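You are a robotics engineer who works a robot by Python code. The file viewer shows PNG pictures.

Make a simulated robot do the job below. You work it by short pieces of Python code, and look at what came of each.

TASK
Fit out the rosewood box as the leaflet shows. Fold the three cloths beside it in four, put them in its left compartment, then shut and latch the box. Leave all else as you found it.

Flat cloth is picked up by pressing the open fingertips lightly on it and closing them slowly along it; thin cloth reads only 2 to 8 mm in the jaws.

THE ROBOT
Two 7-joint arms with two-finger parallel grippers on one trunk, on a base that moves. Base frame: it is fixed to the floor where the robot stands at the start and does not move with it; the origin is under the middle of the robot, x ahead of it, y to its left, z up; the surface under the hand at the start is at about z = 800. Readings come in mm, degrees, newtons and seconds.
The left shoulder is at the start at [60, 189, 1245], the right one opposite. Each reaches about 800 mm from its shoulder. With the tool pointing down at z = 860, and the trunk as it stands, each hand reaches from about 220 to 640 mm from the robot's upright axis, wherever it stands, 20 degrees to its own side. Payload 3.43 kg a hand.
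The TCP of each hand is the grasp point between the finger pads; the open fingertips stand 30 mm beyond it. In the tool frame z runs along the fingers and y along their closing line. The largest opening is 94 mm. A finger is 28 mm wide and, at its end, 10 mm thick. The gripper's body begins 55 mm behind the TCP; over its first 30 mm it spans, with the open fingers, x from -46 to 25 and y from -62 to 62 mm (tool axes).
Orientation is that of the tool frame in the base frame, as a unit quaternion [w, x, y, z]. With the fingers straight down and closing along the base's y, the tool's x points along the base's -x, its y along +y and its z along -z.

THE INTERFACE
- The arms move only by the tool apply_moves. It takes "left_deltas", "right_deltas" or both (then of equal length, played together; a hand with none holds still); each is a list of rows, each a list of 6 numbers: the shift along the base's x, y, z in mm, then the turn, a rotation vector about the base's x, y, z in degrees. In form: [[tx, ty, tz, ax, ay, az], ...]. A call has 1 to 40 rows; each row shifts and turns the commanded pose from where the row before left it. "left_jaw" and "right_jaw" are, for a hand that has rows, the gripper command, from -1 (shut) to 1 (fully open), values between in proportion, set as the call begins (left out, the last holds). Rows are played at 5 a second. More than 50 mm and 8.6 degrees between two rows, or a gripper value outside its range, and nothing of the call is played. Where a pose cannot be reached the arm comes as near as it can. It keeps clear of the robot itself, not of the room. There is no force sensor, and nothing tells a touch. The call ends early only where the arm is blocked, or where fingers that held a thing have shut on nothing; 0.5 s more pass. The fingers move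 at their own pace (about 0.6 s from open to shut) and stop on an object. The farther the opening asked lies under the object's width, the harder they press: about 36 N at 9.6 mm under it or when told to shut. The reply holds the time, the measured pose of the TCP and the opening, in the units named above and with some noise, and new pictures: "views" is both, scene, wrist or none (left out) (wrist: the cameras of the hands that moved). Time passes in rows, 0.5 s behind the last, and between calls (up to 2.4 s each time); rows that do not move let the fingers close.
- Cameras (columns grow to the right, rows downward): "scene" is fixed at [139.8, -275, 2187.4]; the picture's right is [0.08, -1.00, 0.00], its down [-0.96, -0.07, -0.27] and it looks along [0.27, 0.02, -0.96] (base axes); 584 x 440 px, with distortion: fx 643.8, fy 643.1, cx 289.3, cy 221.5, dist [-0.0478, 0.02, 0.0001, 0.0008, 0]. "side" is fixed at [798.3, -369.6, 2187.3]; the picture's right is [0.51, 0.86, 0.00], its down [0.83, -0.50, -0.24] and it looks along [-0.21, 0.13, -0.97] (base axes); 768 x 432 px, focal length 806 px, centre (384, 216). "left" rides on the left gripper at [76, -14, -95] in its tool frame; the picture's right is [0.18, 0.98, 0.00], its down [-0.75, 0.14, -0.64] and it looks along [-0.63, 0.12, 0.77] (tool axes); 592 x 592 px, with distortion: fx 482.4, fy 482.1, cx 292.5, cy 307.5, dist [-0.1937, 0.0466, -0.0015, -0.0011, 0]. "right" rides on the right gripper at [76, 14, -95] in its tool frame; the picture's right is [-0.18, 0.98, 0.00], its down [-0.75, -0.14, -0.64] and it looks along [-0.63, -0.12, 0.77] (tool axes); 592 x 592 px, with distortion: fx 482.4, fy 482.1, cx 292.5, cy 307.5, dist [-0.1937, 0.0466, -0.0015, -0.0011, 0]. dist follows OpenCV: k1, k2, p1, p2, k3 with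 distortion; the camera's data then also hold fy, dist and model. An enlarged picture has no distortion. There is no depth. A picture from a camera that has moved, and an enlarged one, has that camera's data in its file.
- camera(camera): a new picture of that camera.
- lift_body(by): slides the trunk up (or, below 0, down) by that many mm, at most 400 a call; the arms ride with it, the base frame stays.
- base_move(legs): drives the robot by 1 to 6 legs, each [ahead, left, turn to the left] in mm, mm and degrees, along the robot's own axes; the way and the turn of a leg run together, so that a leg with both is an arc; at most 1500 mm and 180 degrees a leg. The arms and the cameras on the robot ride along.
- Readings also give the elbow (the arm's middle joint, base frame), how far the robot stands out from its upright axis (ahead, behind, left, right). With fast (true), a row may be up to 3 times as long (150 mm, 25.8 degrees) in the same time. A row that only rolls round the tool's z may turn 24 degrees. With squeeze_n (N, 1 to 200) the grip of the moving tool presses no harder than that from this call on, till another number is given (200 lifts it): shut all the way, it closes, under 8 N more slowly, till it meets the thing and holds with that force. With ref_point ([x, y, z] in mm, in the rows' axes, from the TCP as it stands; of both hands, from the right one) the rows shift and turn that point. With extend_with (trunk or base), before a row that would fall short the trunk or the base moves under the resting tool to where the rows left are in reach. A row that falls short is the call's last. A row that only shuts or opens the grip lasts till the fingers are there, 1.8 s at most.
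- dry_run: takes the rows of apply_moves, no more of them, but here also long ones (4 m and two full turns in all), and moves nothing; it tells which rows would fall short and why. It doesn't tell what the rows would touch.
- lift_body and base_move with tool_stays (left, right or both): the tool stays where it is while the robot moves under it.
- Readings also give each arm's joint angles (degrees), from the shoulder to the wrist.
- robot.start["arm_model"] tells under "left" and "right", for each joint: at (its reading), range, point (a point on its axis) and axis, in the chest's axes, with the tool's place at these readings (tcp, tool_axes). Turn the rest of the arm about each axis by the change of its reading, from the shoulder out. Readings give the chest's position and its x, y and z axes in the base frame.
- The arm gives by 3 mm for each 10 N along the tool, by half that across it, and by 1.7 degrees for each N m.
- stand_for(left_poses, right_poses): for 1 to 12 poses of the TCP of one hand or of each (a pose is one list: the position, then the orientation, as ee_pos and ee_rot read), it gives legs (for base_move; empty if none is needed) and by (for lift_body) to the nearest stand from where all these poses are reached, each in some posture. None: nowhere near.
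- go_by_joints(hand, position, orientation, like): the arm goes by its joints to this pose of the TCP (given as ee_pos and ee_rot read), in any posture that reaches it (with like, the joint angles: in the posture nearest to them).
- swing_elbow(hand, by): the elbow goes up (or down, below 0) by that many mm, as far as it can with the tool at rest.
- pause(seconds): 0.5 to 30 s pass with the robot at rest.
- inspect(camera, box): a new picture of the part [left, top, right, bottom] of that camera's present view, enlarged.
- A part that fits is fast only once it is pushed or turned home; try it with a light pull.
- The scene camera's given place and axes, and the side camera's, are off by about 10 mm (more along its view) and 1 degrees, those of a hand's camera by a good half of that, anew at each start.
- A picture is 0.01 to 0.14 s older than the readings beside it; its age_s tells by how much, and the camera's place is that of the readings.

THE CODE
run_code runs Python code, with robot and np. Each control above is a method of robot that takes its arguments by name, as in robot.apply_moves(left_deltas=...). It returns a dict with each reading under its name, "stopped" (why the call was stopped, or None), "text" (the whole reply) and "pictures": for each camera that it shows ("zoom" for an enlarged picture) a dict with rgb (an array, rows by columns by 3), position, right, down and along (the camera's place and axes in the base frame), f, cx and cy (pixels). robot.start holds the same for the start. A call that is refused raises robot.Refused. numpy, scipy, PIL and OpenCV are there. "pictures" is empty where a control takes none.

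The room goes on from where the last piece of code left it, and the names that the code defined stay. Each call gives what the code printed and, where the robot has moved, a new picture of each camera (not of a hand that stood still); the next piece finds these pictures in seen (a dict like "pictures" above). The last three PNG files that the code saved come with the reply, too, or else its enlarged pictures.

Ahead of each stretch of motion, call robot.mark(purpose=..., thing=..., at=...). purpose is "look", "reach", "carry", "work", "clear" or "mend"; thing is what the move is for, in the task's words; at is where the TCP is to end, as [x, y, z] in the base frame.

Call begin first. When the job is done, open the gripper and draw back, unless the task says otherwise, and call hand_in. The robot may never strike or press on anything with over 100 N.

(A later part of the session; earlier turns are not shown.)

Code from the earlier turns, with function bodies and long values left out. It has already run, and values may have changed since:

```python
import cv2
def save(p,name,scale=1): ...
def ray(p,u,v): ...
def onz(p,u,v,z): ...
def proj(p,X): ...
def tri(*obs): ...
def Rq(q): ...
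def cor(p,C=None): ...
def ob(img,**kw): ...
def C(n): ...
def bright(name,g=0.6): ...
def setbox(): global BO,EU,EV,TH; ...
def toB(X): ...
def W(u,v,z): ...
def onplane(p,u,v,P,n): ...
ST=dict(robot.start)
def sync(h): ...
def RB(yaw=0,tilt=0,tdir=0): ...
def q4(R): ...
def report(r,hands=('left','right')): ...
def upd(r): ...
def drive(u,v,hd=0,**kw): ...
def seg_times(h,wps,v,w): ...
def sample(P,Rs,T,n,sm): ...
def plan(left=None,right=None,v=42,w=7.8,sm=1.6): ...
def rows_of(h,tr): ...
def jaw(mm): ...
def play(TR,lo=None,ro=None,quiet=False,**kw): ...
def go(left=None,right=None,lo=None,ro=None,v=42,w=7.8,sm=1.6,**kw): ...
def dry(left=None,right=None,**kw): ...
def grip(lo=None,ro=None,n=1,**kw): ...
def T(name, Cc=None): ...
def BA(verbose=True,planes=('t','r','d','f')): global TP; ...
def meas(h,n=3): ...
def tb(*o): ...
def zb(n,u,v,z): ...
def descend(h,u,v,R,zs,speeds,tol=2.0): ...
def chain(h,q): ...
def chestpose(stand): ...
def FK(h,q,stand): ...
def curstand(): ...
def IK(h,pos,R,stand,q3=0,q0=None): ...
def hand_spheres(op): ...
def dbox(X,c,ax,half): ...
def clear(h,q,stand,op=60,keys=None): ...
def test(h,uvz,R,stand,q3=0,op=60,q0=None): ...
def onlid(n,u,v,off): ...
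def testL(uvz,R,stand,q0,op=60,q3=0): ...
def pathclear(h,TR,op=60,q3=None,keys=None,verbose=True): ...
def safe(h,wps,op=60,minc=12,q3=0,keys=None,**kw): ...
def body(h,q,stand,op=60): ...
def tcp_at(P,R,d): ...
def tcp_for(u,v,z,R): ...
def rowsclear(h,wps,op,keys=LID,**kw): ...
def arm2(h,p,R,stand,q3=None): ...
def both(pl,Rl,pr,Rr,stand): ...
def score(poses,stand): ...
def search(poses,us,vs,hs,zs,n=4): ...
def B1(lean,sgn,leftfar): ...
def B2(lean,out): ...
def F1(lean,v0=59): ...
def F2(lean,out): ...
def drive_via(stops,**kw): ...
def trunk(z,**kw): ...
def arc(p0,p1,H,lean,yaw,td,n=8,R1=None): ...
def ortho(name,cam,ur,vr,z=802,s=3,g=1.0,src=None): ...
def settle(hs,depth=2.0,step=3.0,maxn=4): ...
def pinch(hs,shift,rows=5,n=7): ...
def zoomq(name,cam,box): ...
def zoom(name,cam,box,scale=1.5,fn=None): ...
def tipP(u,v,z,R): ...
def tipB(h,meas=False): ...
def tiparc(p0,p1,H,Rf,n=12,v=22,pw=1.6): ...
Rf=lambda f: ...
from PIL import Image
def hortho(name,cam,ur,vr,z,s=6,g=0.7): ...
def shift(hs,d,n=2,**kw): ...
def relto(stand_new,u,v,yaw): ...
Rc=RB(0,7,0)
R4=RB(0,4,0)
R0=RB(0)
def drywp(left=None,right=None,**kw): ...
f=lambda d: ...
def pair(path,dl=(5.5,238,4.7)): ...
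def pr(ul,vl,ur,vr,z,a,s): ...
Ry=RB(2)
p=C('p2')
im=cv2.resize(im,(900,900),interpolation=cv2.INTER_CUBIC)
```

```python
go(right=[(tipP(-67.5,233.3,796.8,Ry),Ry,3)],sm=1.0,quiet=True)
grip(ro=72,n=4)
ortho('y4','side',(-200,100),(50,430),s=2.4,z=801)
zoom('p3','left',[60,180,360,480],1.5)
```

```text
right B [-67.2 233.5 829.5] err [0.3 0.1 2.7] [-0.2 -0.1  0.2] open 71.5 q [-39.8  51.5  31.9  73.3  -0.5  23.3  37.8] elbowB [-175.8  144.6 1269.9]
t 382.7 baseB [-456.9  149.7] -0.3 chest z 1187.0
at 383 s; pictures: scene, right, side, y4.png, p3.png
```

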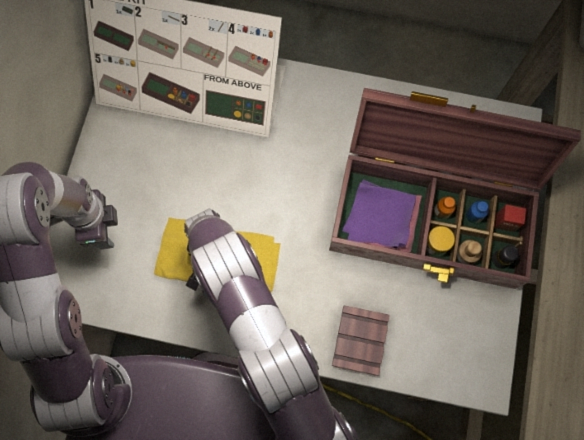

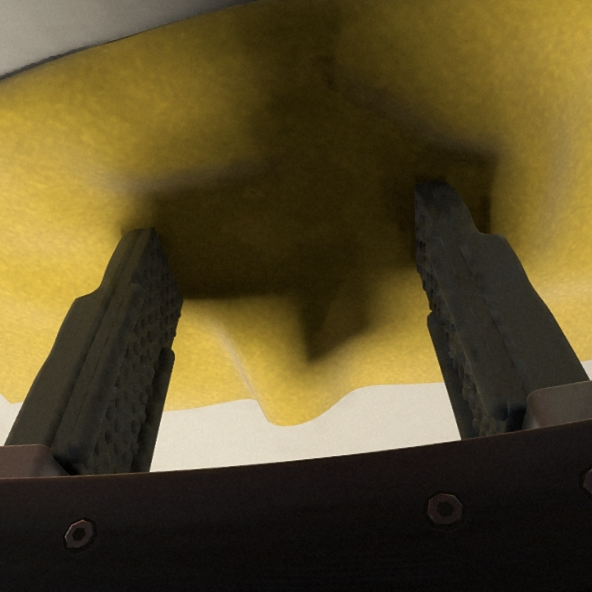

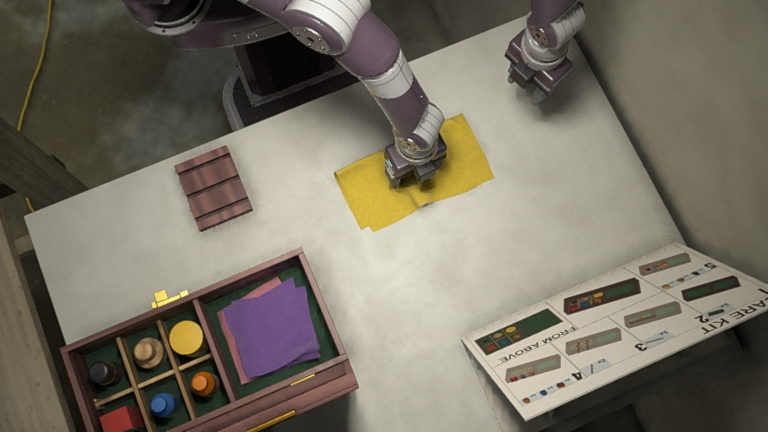

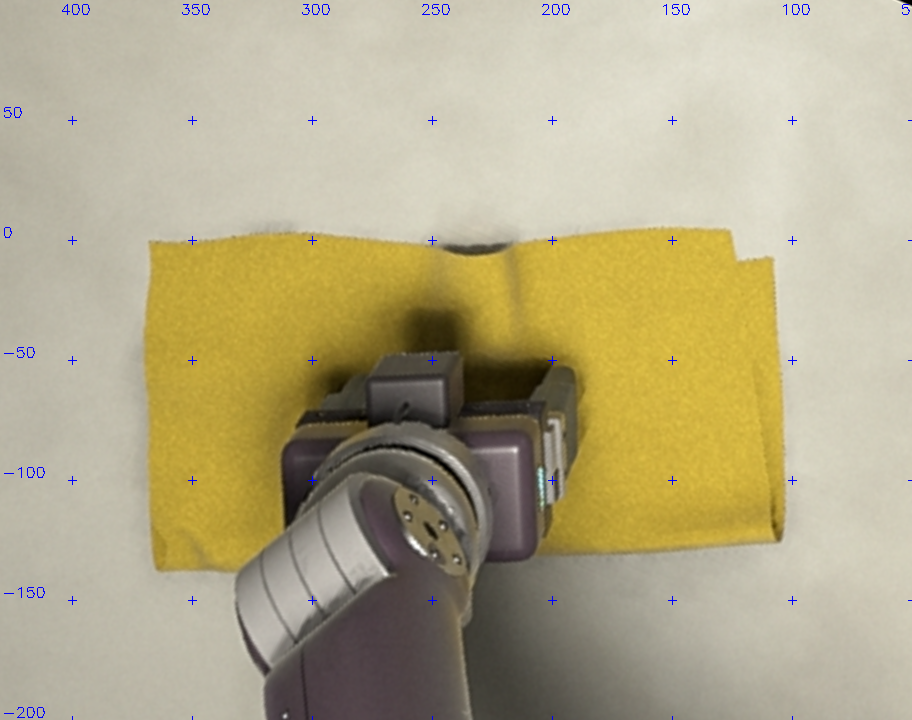

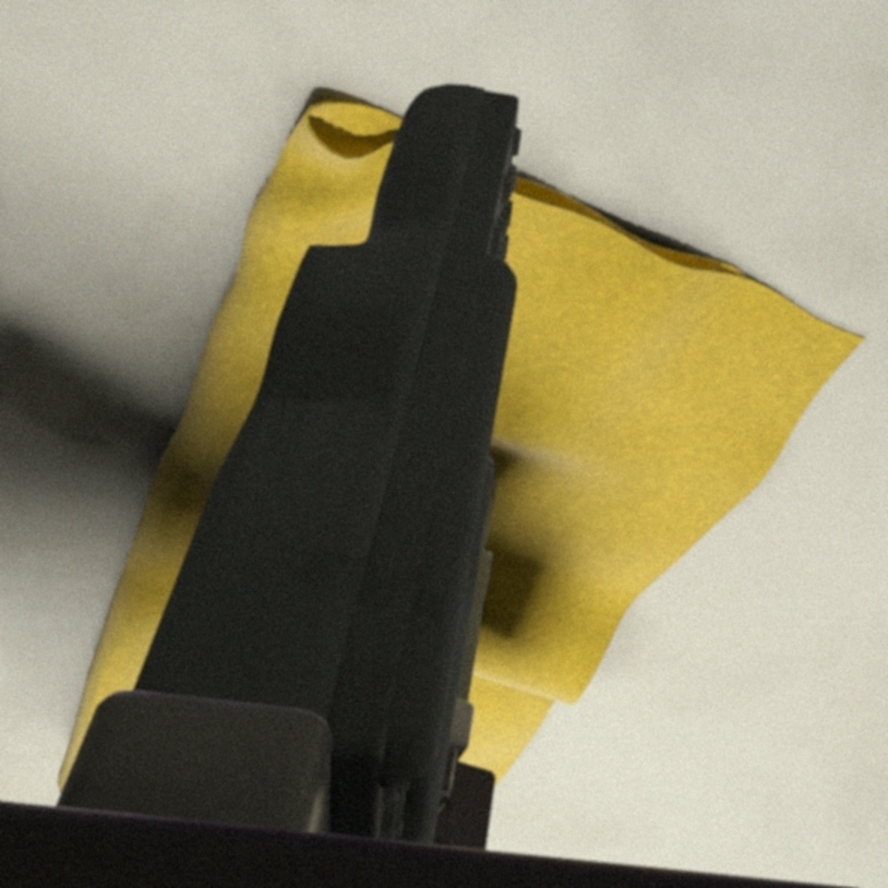

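```python
robot.mark(purpose='mend',thing='yellow cloth',at=[float(x) for x in tipP(-67.5,240.5,800,Ry)])
go(right=[(tipP(-67.5,233.3,807,Ry),Ry,5),(tipP(-67.5,237,808,Ry),Ry,4)],sm=1.0,quiet=True)
go(right=[(tipP(-67.5,240.8,807,Ry),Ry,2),(tipP(-67.5,240.8,796.2,Ry),Ry,5)],sm=1.0,ro=56)
pinch(['right'],{'right':0*EV},rows=12)
grip(ro=0,n=3,squeeze_n=30)
print(tipB('right',True))
ortho('y4','side',(-200,100),(50,430),s=2.4,z=801)
```

```text
right B [-67.9 240.2 829.6] err [-0.5 -0.6  3.4] [-0.3  0.1  0.2] open 55.4 q [-40.5  52.3  31.3  72.3  -0.3  24.3  38.4] elbowB [-177.4  148.4 1268. ]
t 385.8 baseB [-456.9  149.6] -0.3 chest z 1187.2
right B [-67.8 240.3 829.6] err [-0.4 -0.5  3.4] [-0.2  0.1  0.1] open 2.8 q [-40.4  52.3  31.3  72.2  -0.2  24.4  38.3] elbowB [-177.4  148.4 1268. ]
t 391.8 baseB [-456.9  149.7] -0.3 chest z 1187.0
right B [-67.7 240.3 829.6] err [-0.3 -0.5  3.4] [-0.2  0.2  0.1] open 2.3 q [-40.4  52.4  31.2  72.2  -0.1  24.5  38.2] elbowB [-177.1  147.5 1268. ]
t 392.5 baseB [-456.9  149.7] -0.3 chest z 1187.0
[-67.9 240.1 799.6]
at 393 s; pictures: scene, right, side, y4.png
```

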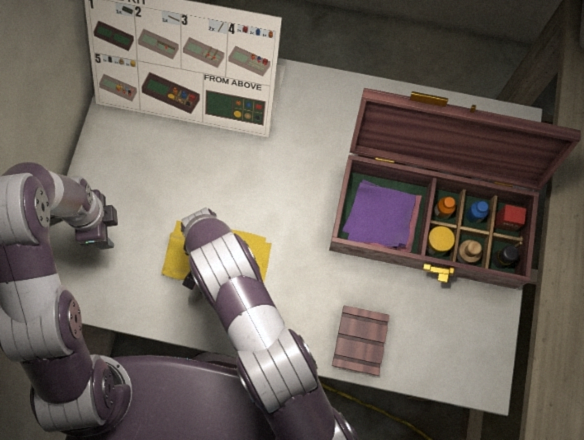

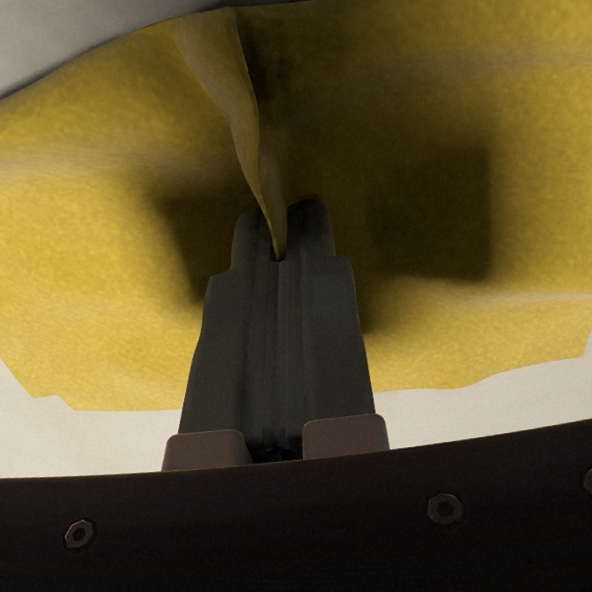

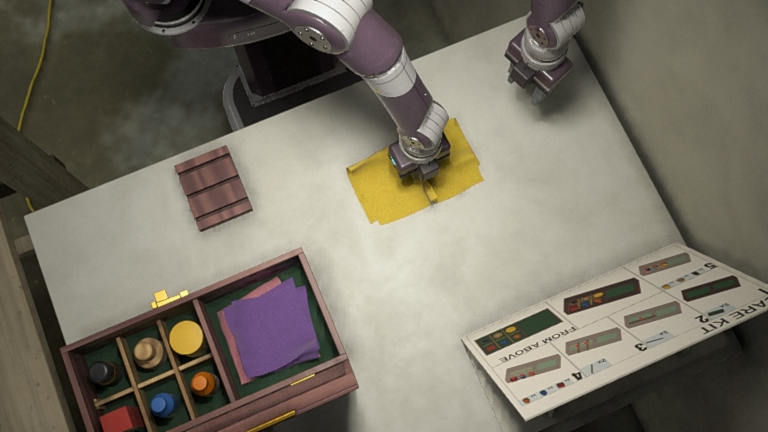

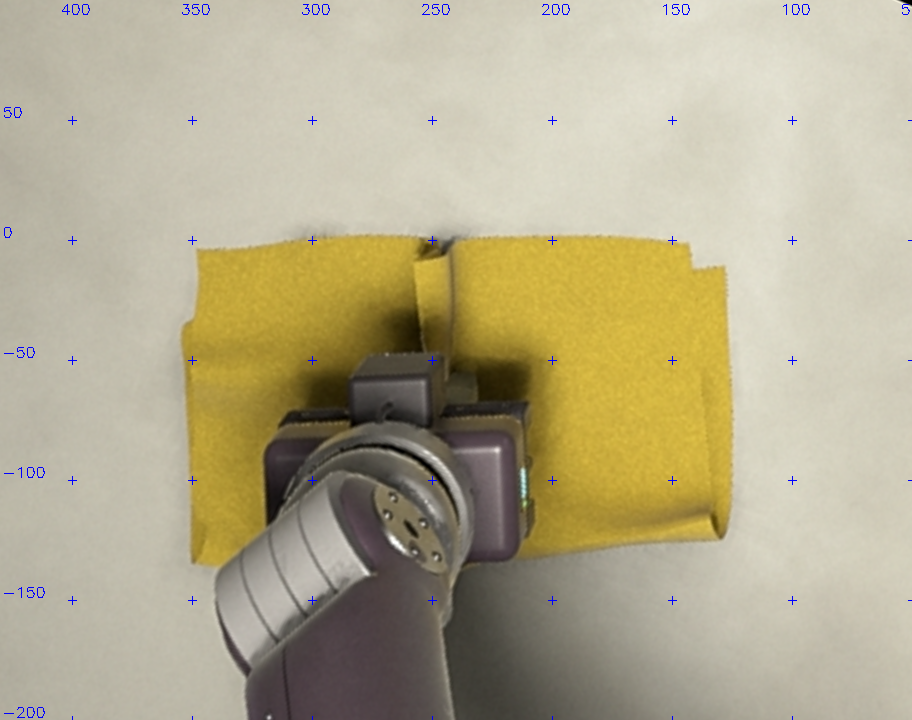

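```python
robot.mark(purpose='work',thing='yellow cloth',at=[float(x) for x in tipP(-67.5,240.5,855,Ry)])
go(right=[(tipP(-67.5,240.8,855,Ry),Ry,10)],sm=1.0)
ortho('y4','side',(-200,100),(50,430),s=2.4,z=801)
zoom('p3','left',[60,180,360,480],1.5)
```

```text
right B [-67.6 239.9 885.1] err [-0.2 -0.9  0.1] [-0.3  0.2  0.1] open 2.3 q [-40.4  43.2  30.7  78.   -0.2  28.3  38.3] elbowB [-190.1  137.6 1314.2]
t 394.3 baseB [-456.9  149.7] -0.3 chest z 1187.0
at 395 s; pictures: scene, right, side, y4.png, p3.png
```

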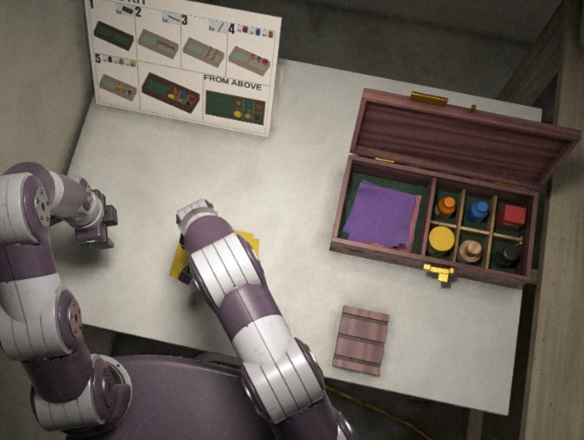

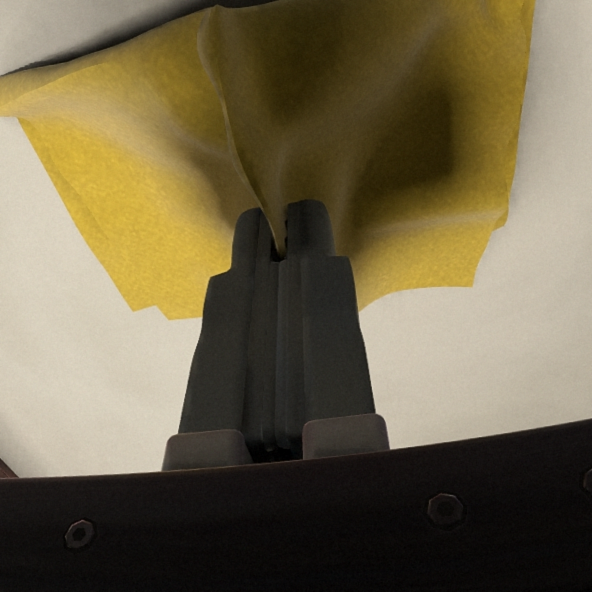

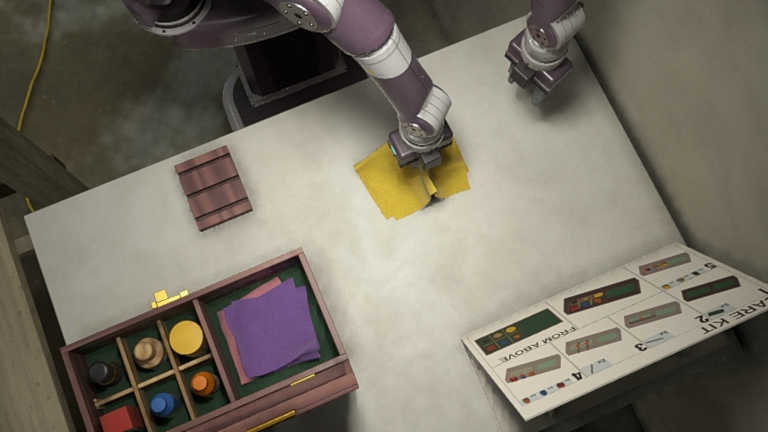

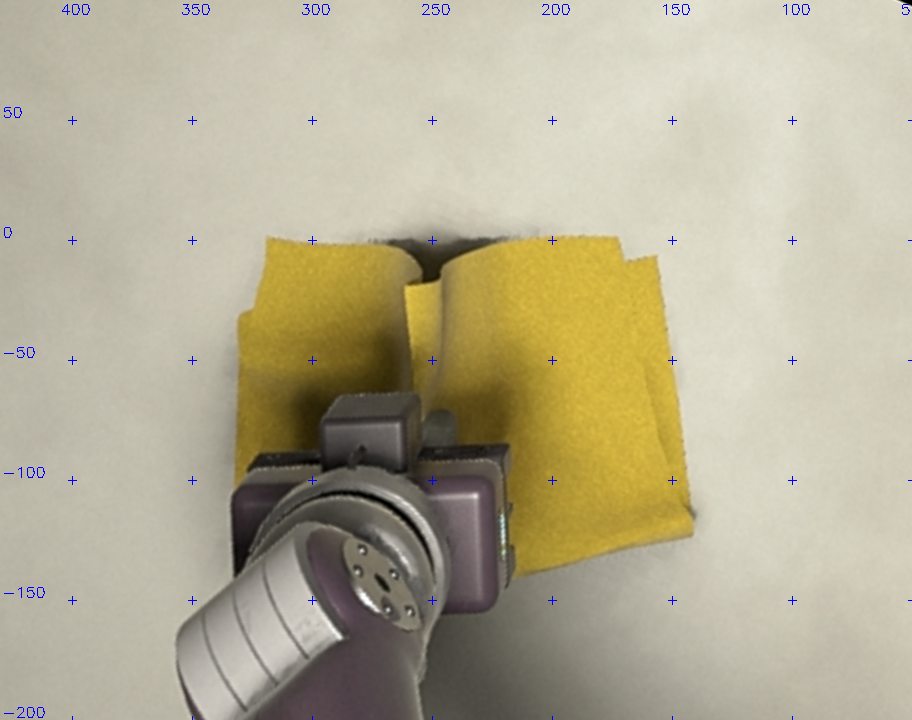

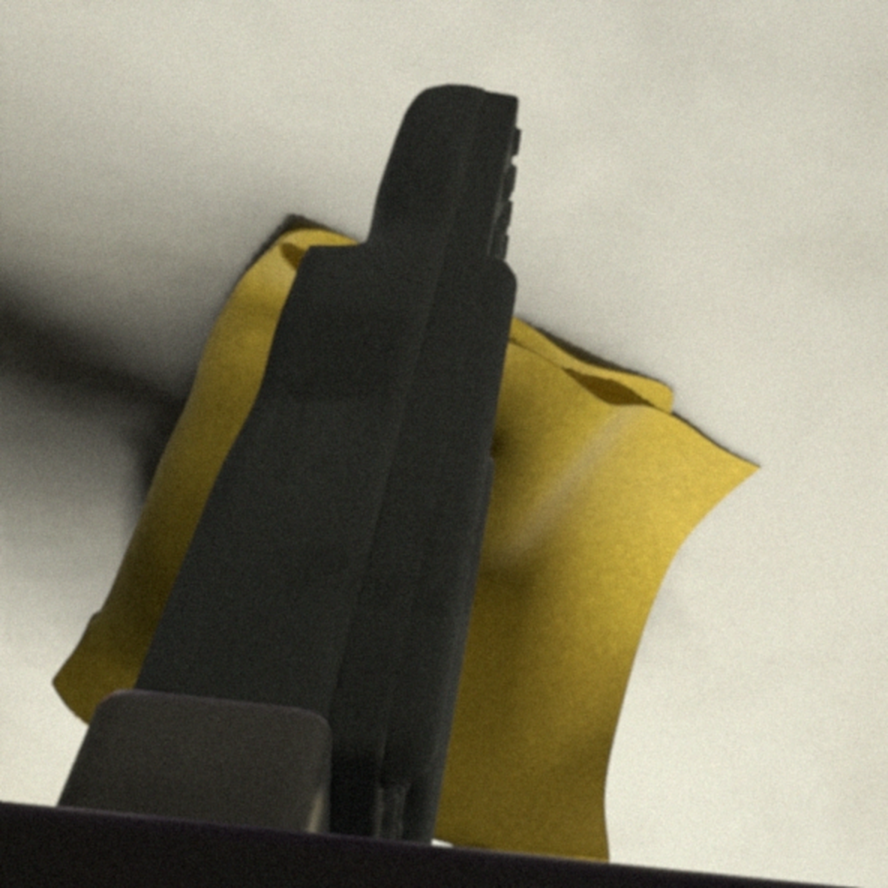

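```python
robot.mark(purpose='work',thing='yellow cloth',at=[float(x) for x in tipP(-60,238,945,R0)])
go(right=[(tipP(-67.5,240.8,915,Ry),Ry,14),(tipP(-62,239,945,R0),R0,14)],sm=1.2)
zoom('p3','left',[0,200,392,592],1.0)
zoom('p4','right',[150,0,450,300],1.2)
zoom('p5','side',[370,110,490,230],2.0)
```

```text
right B [-62.3 237.9 975.3] err [-0.4 -1.   0.3] [-0.1  0.   0.2] open 2.3 q [-39.7  31.9  27.2  83.1  -0.1  37.7  39.4] elbowB [-213.   114.2 1374.2]
t 396.5 baseB [-456.9  149.7] -0.3 chest z 1187.0
at 397 s; pictures: scene, right, side, p3.png, p4.png, p5.png
```

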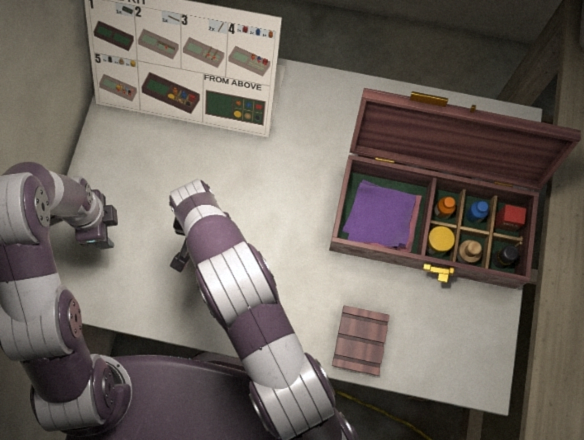

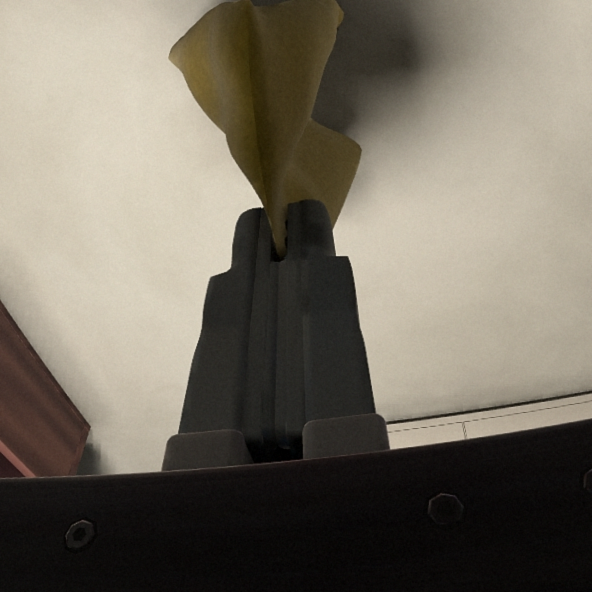

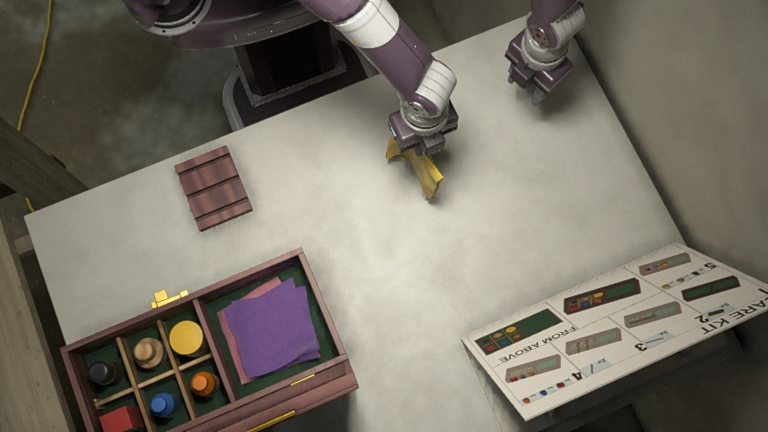

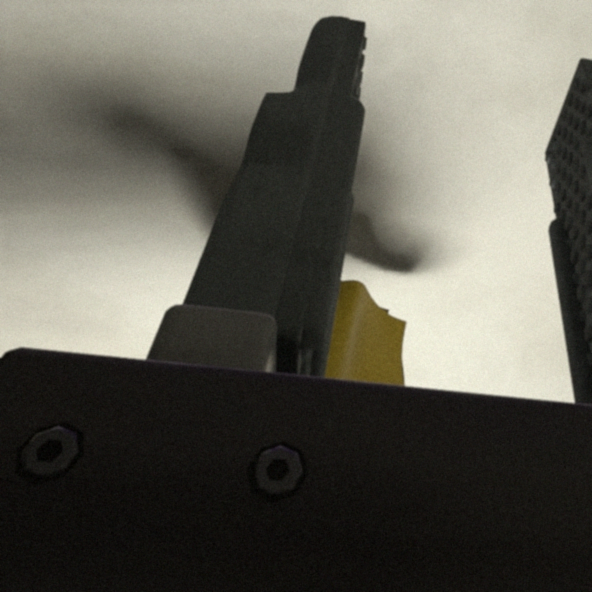

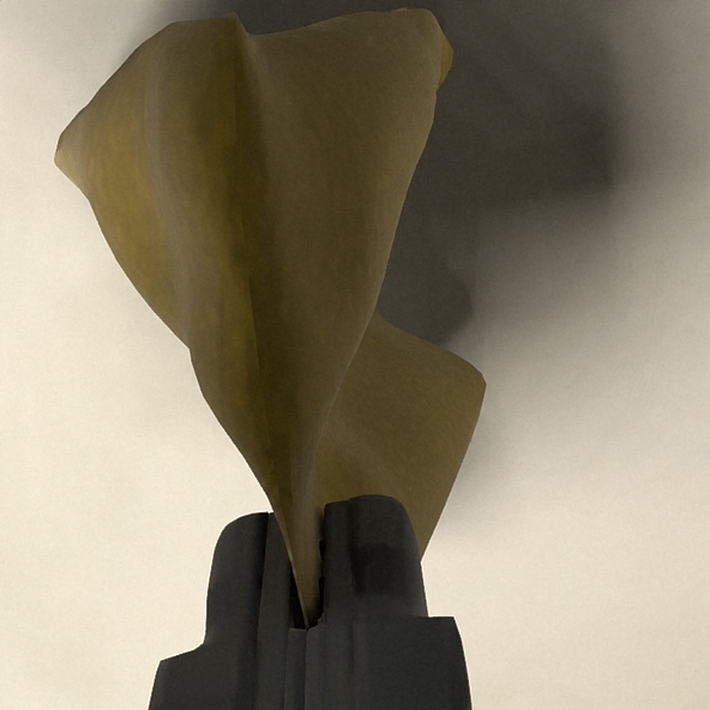

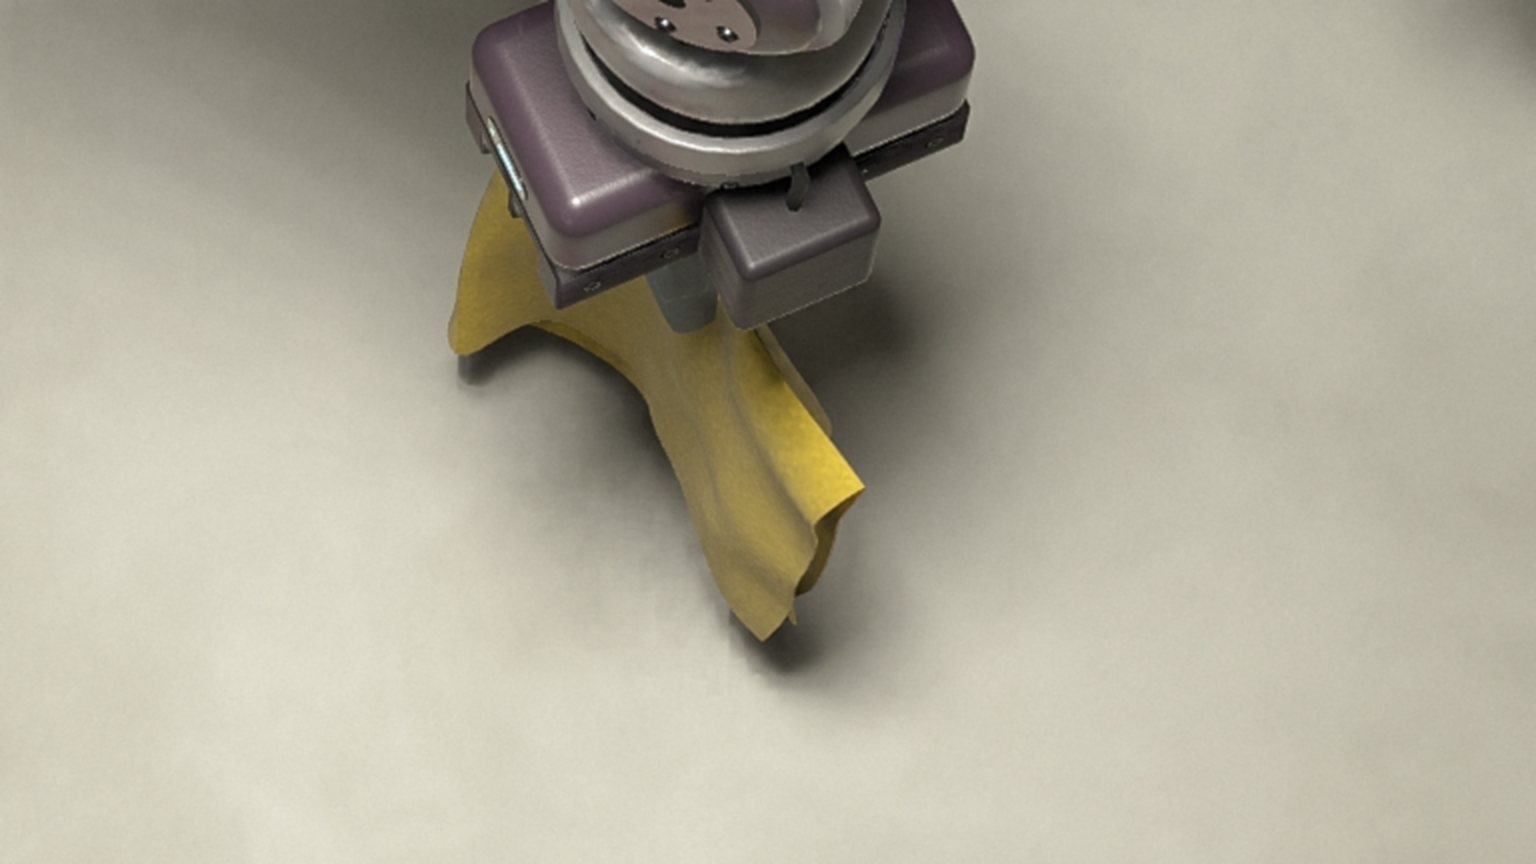

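```python
wp=[(tipP(-20,210,970,R0),R0,22),(tipP(40,160,986,R4),R4,26),(tipP(99,62,990,Rc),Rc,24),(tipP(99,22,966,Rc),Rc,16),(tipP(99,-20,947,Rc),Rc,14),(tipP(99,-52,910,Rc),Rc,12),(tipP(99,-76,883,Rc),Rc,10)]
ok=drywp(right=wp); print(ok, rowsclear('right',wp,2))
if ok:
    robot.mark(purpose='carry',thing='yellow cloth',at=[float(x) for x in wp[-1][0]])
    go(right=wp)
    ortho('y5','side',(-20,220),(-210,120),s=2.6,z=860)
    ortho('y6','scene',(-20,220),(-210,120),s=2.6,z=860)
```

```text
every row is in reach
312le/ha 298li/ha 280li/ha 260li/ha 237li/ha 214li/ha 193li/ha 174li/ha 155li/ha 137li/ha 119li/ha 108li/ha 103li/ha 99li/ha 97li/ha 96li/ha 95li/ha 94li/ha 92li/ha 90li/ha 89li/ha 87li/ha 86li/ha 85li/ha 84li/ha 83li/ha
every row is in reach
True [311.5 298.5 280.2 259.5 236.8 214.2 193.  173.7 155.3 136.8 118.8 108.4
 103.   99.   96.8  95.7  94.7  93.5  91.9  90.4  88.8  87.4  86.1  84.8
  83.7  83.3]
right B [ 95.1 -77.3 912.6] err [-0.5 -1.2 -0.2] [-0.3 -0.1 -0.2] open 2.3 q [ 4.6 45.7 26.5 71.1  0.7 29.3 -5.2] elbowB [-122.  -61. 1314.]
t 402.7 baseB [-456.9  149.7] -0.3 chest z 1187.1
at 403 s; pictures: scene, right, side, y5.png, y6.png
```

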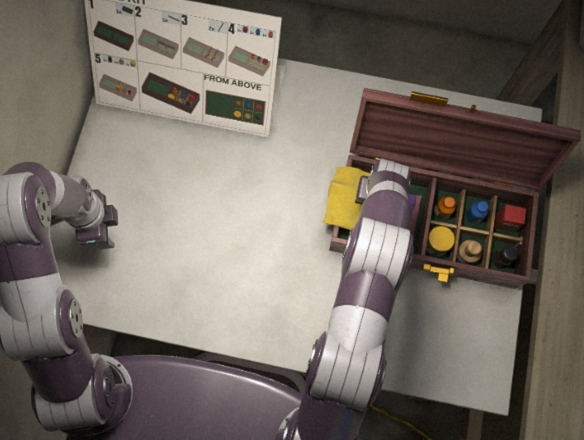

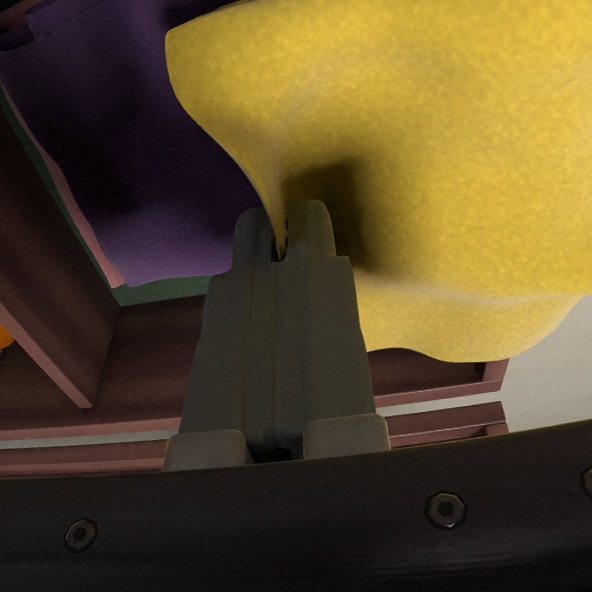

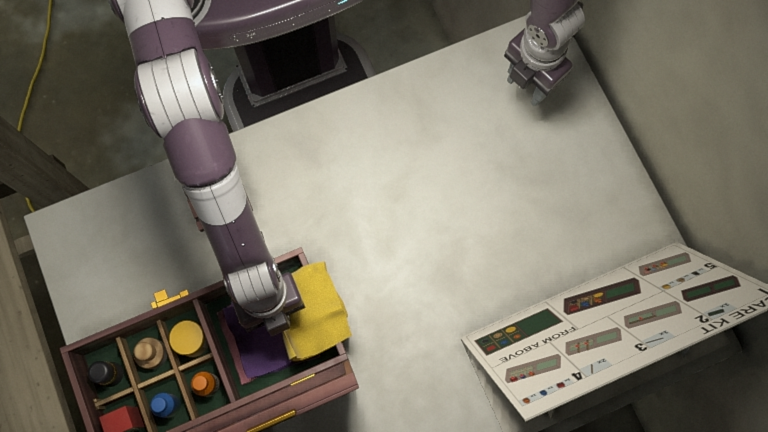

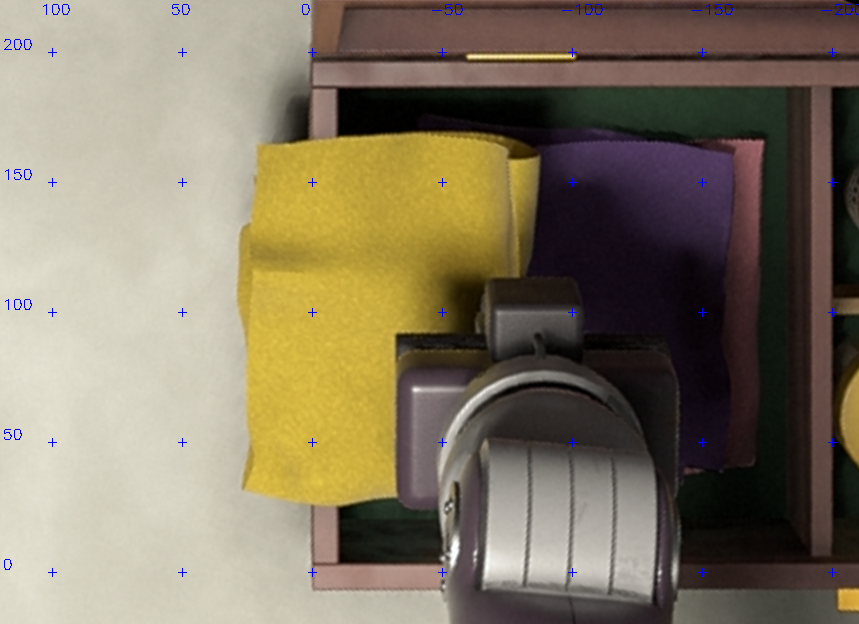

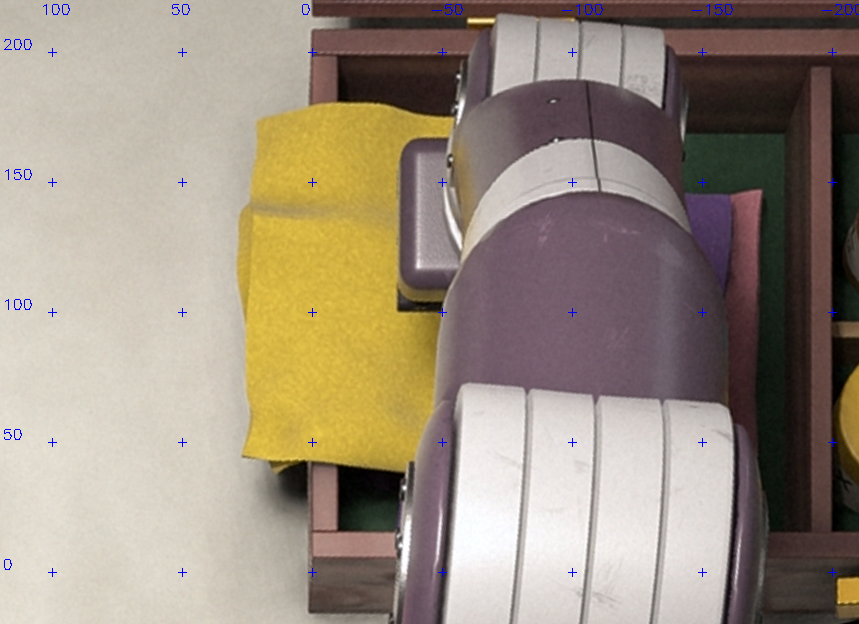

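```python
wp=[(tipP(98,-106,879,Rc),Rc,5)]
robot.mark(purpose='carry',thing='yellow cloth',at=[float(x) for x in wp[-1][0]])
go(right=wp,sm=1.0)
ortho('y5','side',(-20,220),(-210,120),s=2.6,z=860)
```

```text
right B [  93.3 -107.1  908.3] err [-1.2 -0.9 -0.5] [-0.3 -0.2 -0.2] open 2.3 q [ 8.3 46.6 26.4 70.3  1.6 29.3 -9.7] elbowB [-121.7  -78.2 1310. ]
t 404.9 baseB [-456.9  149.7] -0.3 chest z 1187.1
at 405 s; pictures: scene, right, side, y5.png
```

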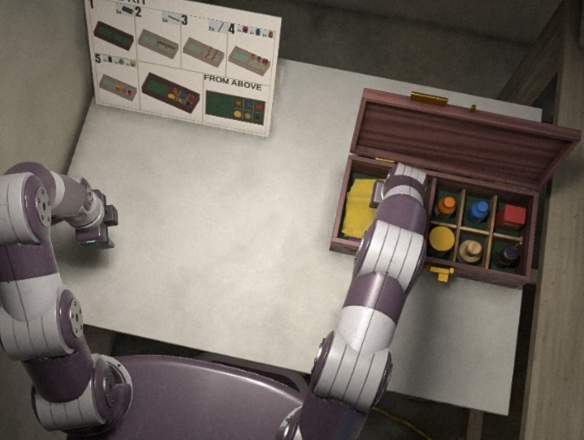

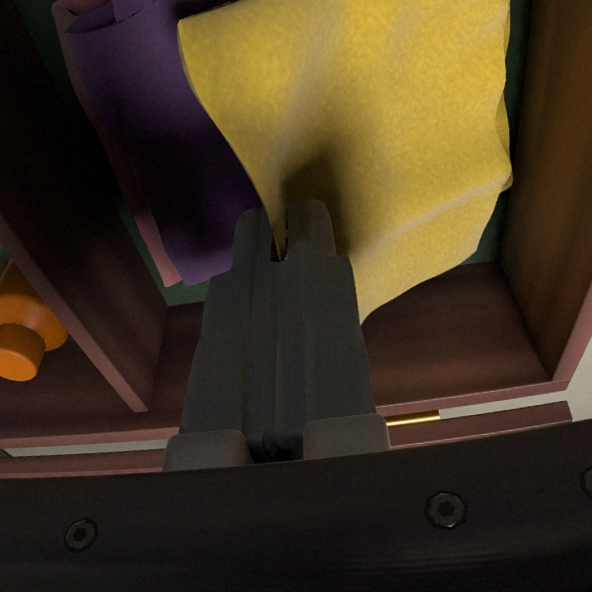

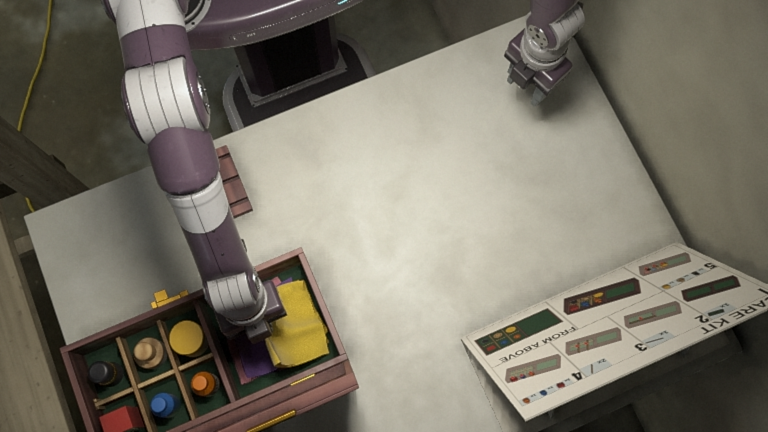

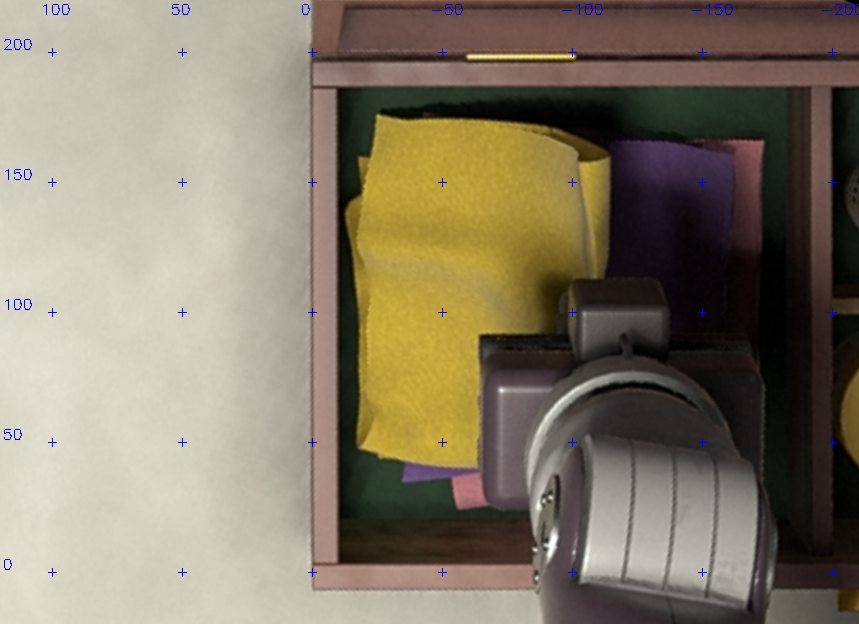

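```python
R8=RB(0,8,90);R15=RB(0,15,90)
wp=[(tipP(97,-124,864,R8),R8,8),(tipP(96,-139,848,R15),R15,7)]
ok=drywp(right=wp); print(ok)
if ok:
    robot.mark(purpose='carry',thing='yellow cloth',at=[float(x) for x in wp[-1][0]])
    go(right=wp,sm=1.0)
    ortho('y5','side',(-20,220),(-210,120),s=2.6,z=830)
```

```text
every row is in reach
True
right B [  95.5 -148.   876.3] err [-0.6 -1.1 -0.7] [-0.1  0.1  0.1] open 2.3 q [ 18.2  63.4  18.4  54.4  18.5  50.2 -31.3] elbowB [-108.  -133.7 1247.1]
t 407.6 baseB [-456.9  149.7] -0.3 chest z 1187.1
at 408 s; pictures: scene, right, side, y5.png
```

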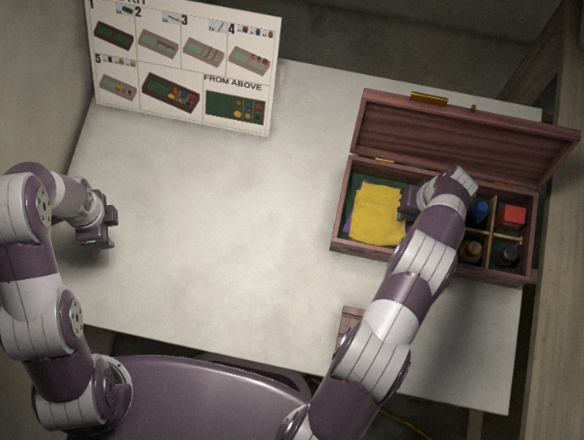

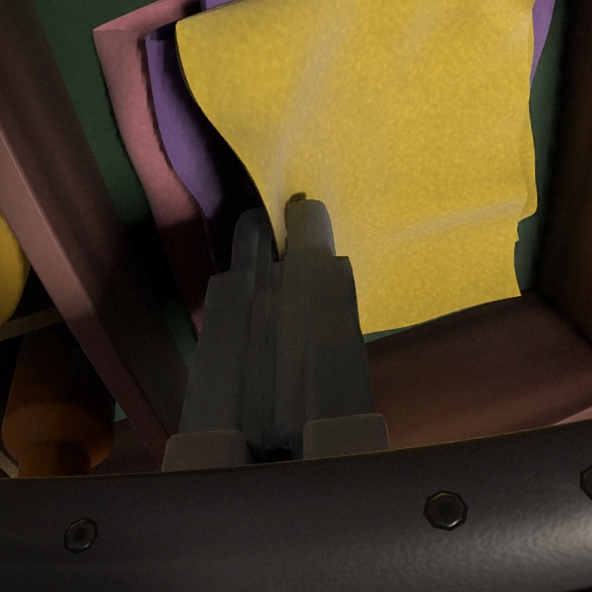

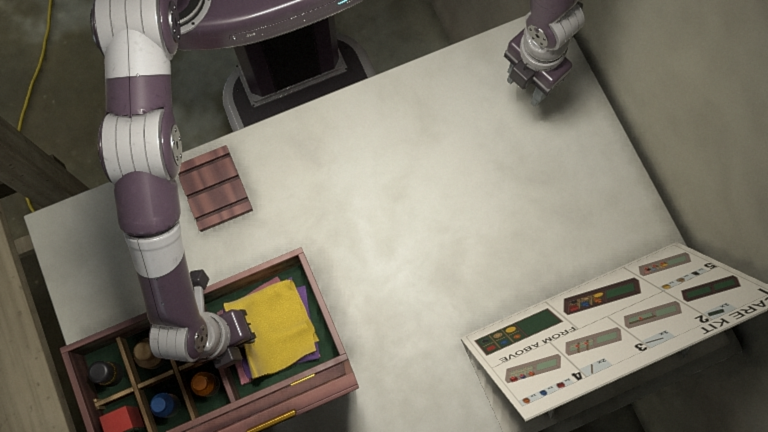

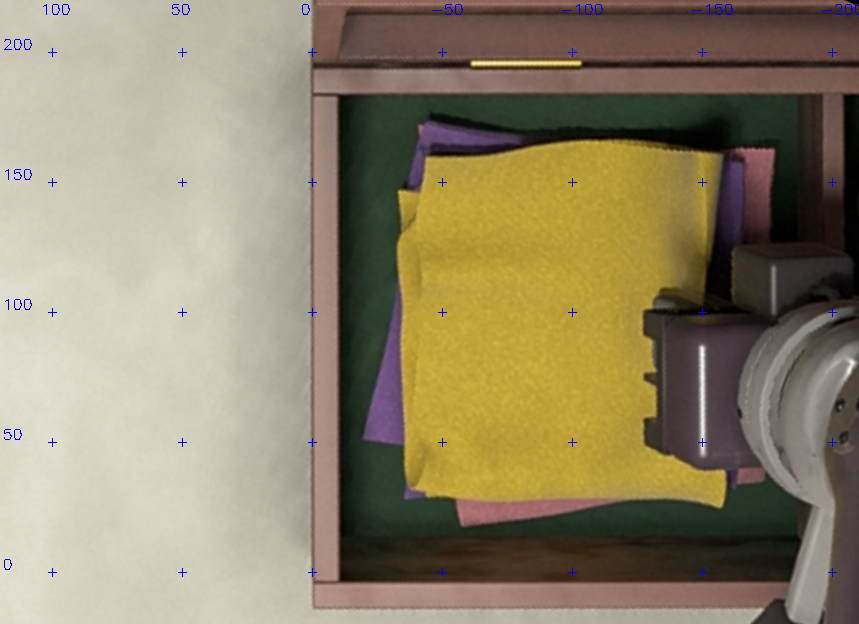

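```python
zoom('l1','side',[135,275,205,325],1.0)
zoom('l2','scene',[400,80,490,125],1.5)
zoom('l3','side',[190,360,330,432],1.5)
print(ST['chest position'],ST['trunk travel left (down, up)'],ST['stands out'])
```

```text
[52.1, -128.3, 1187.1] [-759.0, 231.0] [610.0, 260.0, 390.0, 410.0]
at 408 s; pictures: l1.png, l2.png, l3.png
```

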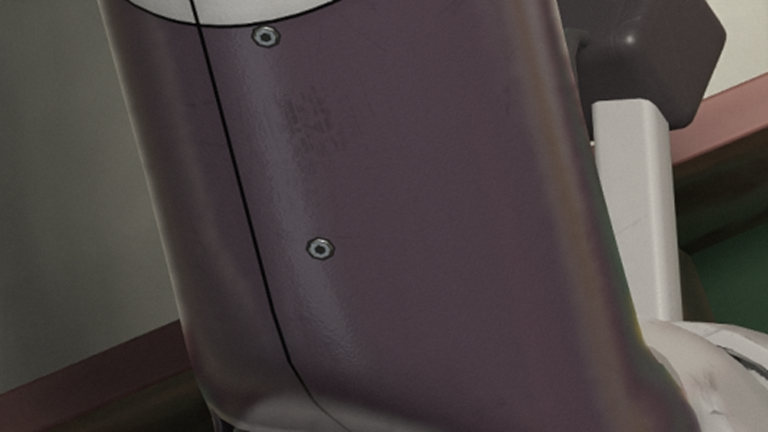

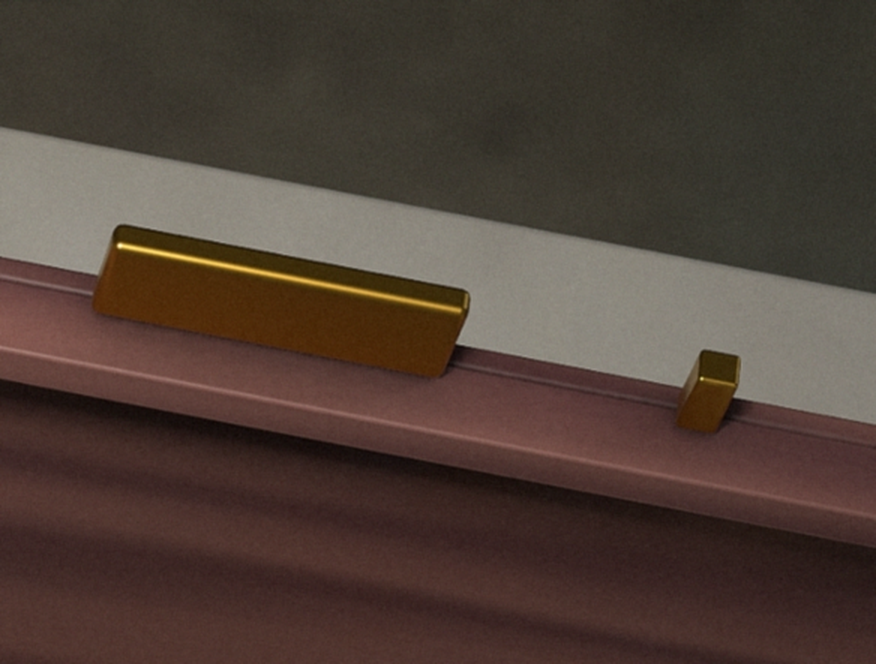

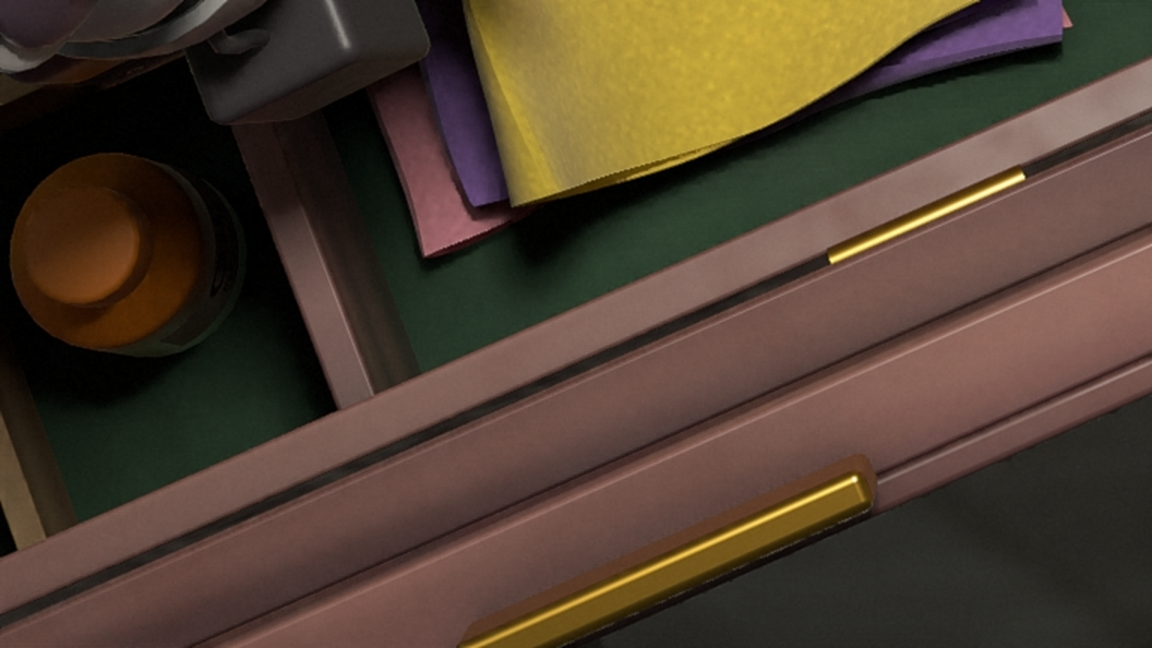

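```python
HU,HZ=201.,887.
def lidpt(r,n,ang):
    a=np.radians(ang); return np.array([HU-r*np.cos(a)+n*np.sin(a), HZ+r*np.sin(a)+n*np.cos(a)])
print(lidpt(210,14.8,100),lidpt(210,14.8,0))
def lidpose(ang,tilt,v=-123,r=210,n=14.8):
    u,z=lidpt(r,n,ang); R=RB(90,tilt,0); return tipP(u,v,z,R),R
def trk(h,p,R,stand):
    A=arm2(h,p,R,stand)
    if A is None: return None
    c,Rc_=chestpose(stand); X=A['S'][15:]; Y=Rc_.inv().apply(X[:,:3]-c)
    fr=158-45*np.clip(np.abs(Y[:,1])/270,0,1)**3
    dx=np.maximum(Y[:,0]-fr,0);dy=np.maximum(np.abs(Y[:,1])-275,0);dz=np.maximum(np.abs(Y[:,2]+120)-28,0)
    return A['D'],A['j6'],(np.sqrt(dx**2+dy**2+dz**2)-X[:,3]).min(),A['q4']
for stand in [(-455,150,0,1300),(-455,150,0,1380),(-400,150,0,1350),(-400,100,0,1350),(-380,150,0,1380),(-360,150,0,1380),(-380,200,0,1380)]:
    print(stand)
    for ang,t in [(100,12),(80,22),(50,38),(25,50),(0,60)]:
        p,R=lidpose(ang,t); o=trk('right',p,R,stand); print('   ',ang,None if o is None else np.round(o))
    R=RB(90,50,0); print('    latch',np.round(trk('right',tipP(-18,-245,855,R),R,stand)))
```

```text
[ 252.  1091.2] [ -9.  901.8]
(-455, 150, 0, 1300)
    100 None
    80 [495.  29. 270.  67.]
    50 [345. -21. 232.  99.]
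    25 [295. -59. 139. 108.]
    0 [346. -84. 134.  99.]
    latch [410. -57. 164.  86.]
(-455, 150, 0, 1380)
    100 None
    80 [499.  21. 251.  65.]
    50 [367. -30. 225.  95.]
    25 [345. -65. 157.  99.]
    0 [414. -82. 157.  85.]
    latch [471. -55. 144.  72.]
(-400, 150, 0, 1350)
    100 [552.  46. 244.  48.]
    80 [442.  15. 266.  79.]
    50 [306. -35. 179. 106.]
    25 [288. -73.  98. 109.]
    0 [365. -90. 122.  95.]
    latch [426. -60. 144.  82.]
(-400, 100, 0, 1350)
    100 [547.  45. 242.  50.]
    80 [435.  13. 264.  80.]
    50 [297. -36. 160. 108.]
    25 [278. -78.  81. 111.]
    0 [357. -98. 120.  97.]
    latch [404. -67. 140.  87.]
(-380, 150, 0, 1380)
    100 [535.  39. 244.  55.]
    80 [426.   9. 261.  82.]
    50 [301. -42. 160. 107.]
    25 [299. -77.  95. 107.]
    0 [386. -90. 120.  91.]
    latch [444. -60. 136.  78.]
(-360, 150, 0, 1380)
    100 [515.  34. 249.  61.]
    80 [407.   7. 263.  87.]
    50 [284. -45. 140. 110.]
    25 [289. -80.  79. 109.]
    0 [381. -90. 111.  92.]
    latch [439. -60. 135.  79.]
(-380, 200, 0, 1380)
    100 [545.  42. 246.  51.]
    80 [439.  12. 263.  79.]
    50 [319. -38. 165. 104.]
    25 [317. -70. 102. 104.]
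    0 [400. -81. 124.  88.]
    latch [470. -54. 141.  73.]
at 408 s; pictures: none, as the robot has not moved
```

```python
Rt=RB(0,12,0)
wp=[(tipP(96,-141,852,R15),R15,1.6),(tipP(96,-144,882,R15),R15,14),(tipP(95,-123,965,Rt),Rt,30)]
ok=drywp(right=wp); print(ok)
if ok:
    robot.mark(purpose='clear',thing='yellow cloth',at=[float(x) for x in wp[-1][0]])
    go(right=wp,ro=34,sm=1.2)
    hortho('y7','right',(-10,210),(-210,10),825,s=4)
    zoom('l1','scene',[410,250,470,295],1.5)
    zoom('l4','side',[140,275,200,320],1.3)
```

```text
every row is in reach
True
right B [  88.  -122.6  994.4] err [-0.7  0.5  0.1] [-0.1 -0.2  0.1] open 34.5 q [ 10.7  32.6  26.4  78.8   4.4  30.2 -14.6] elbowB [-161.6  -82.7 1372.9]
t 410.5 baseB [-456.9  149.7] -0.3 chest z 1187.1
at 410 s; pictures: scene, right, side, y7.png, l1.png, l4.png
```

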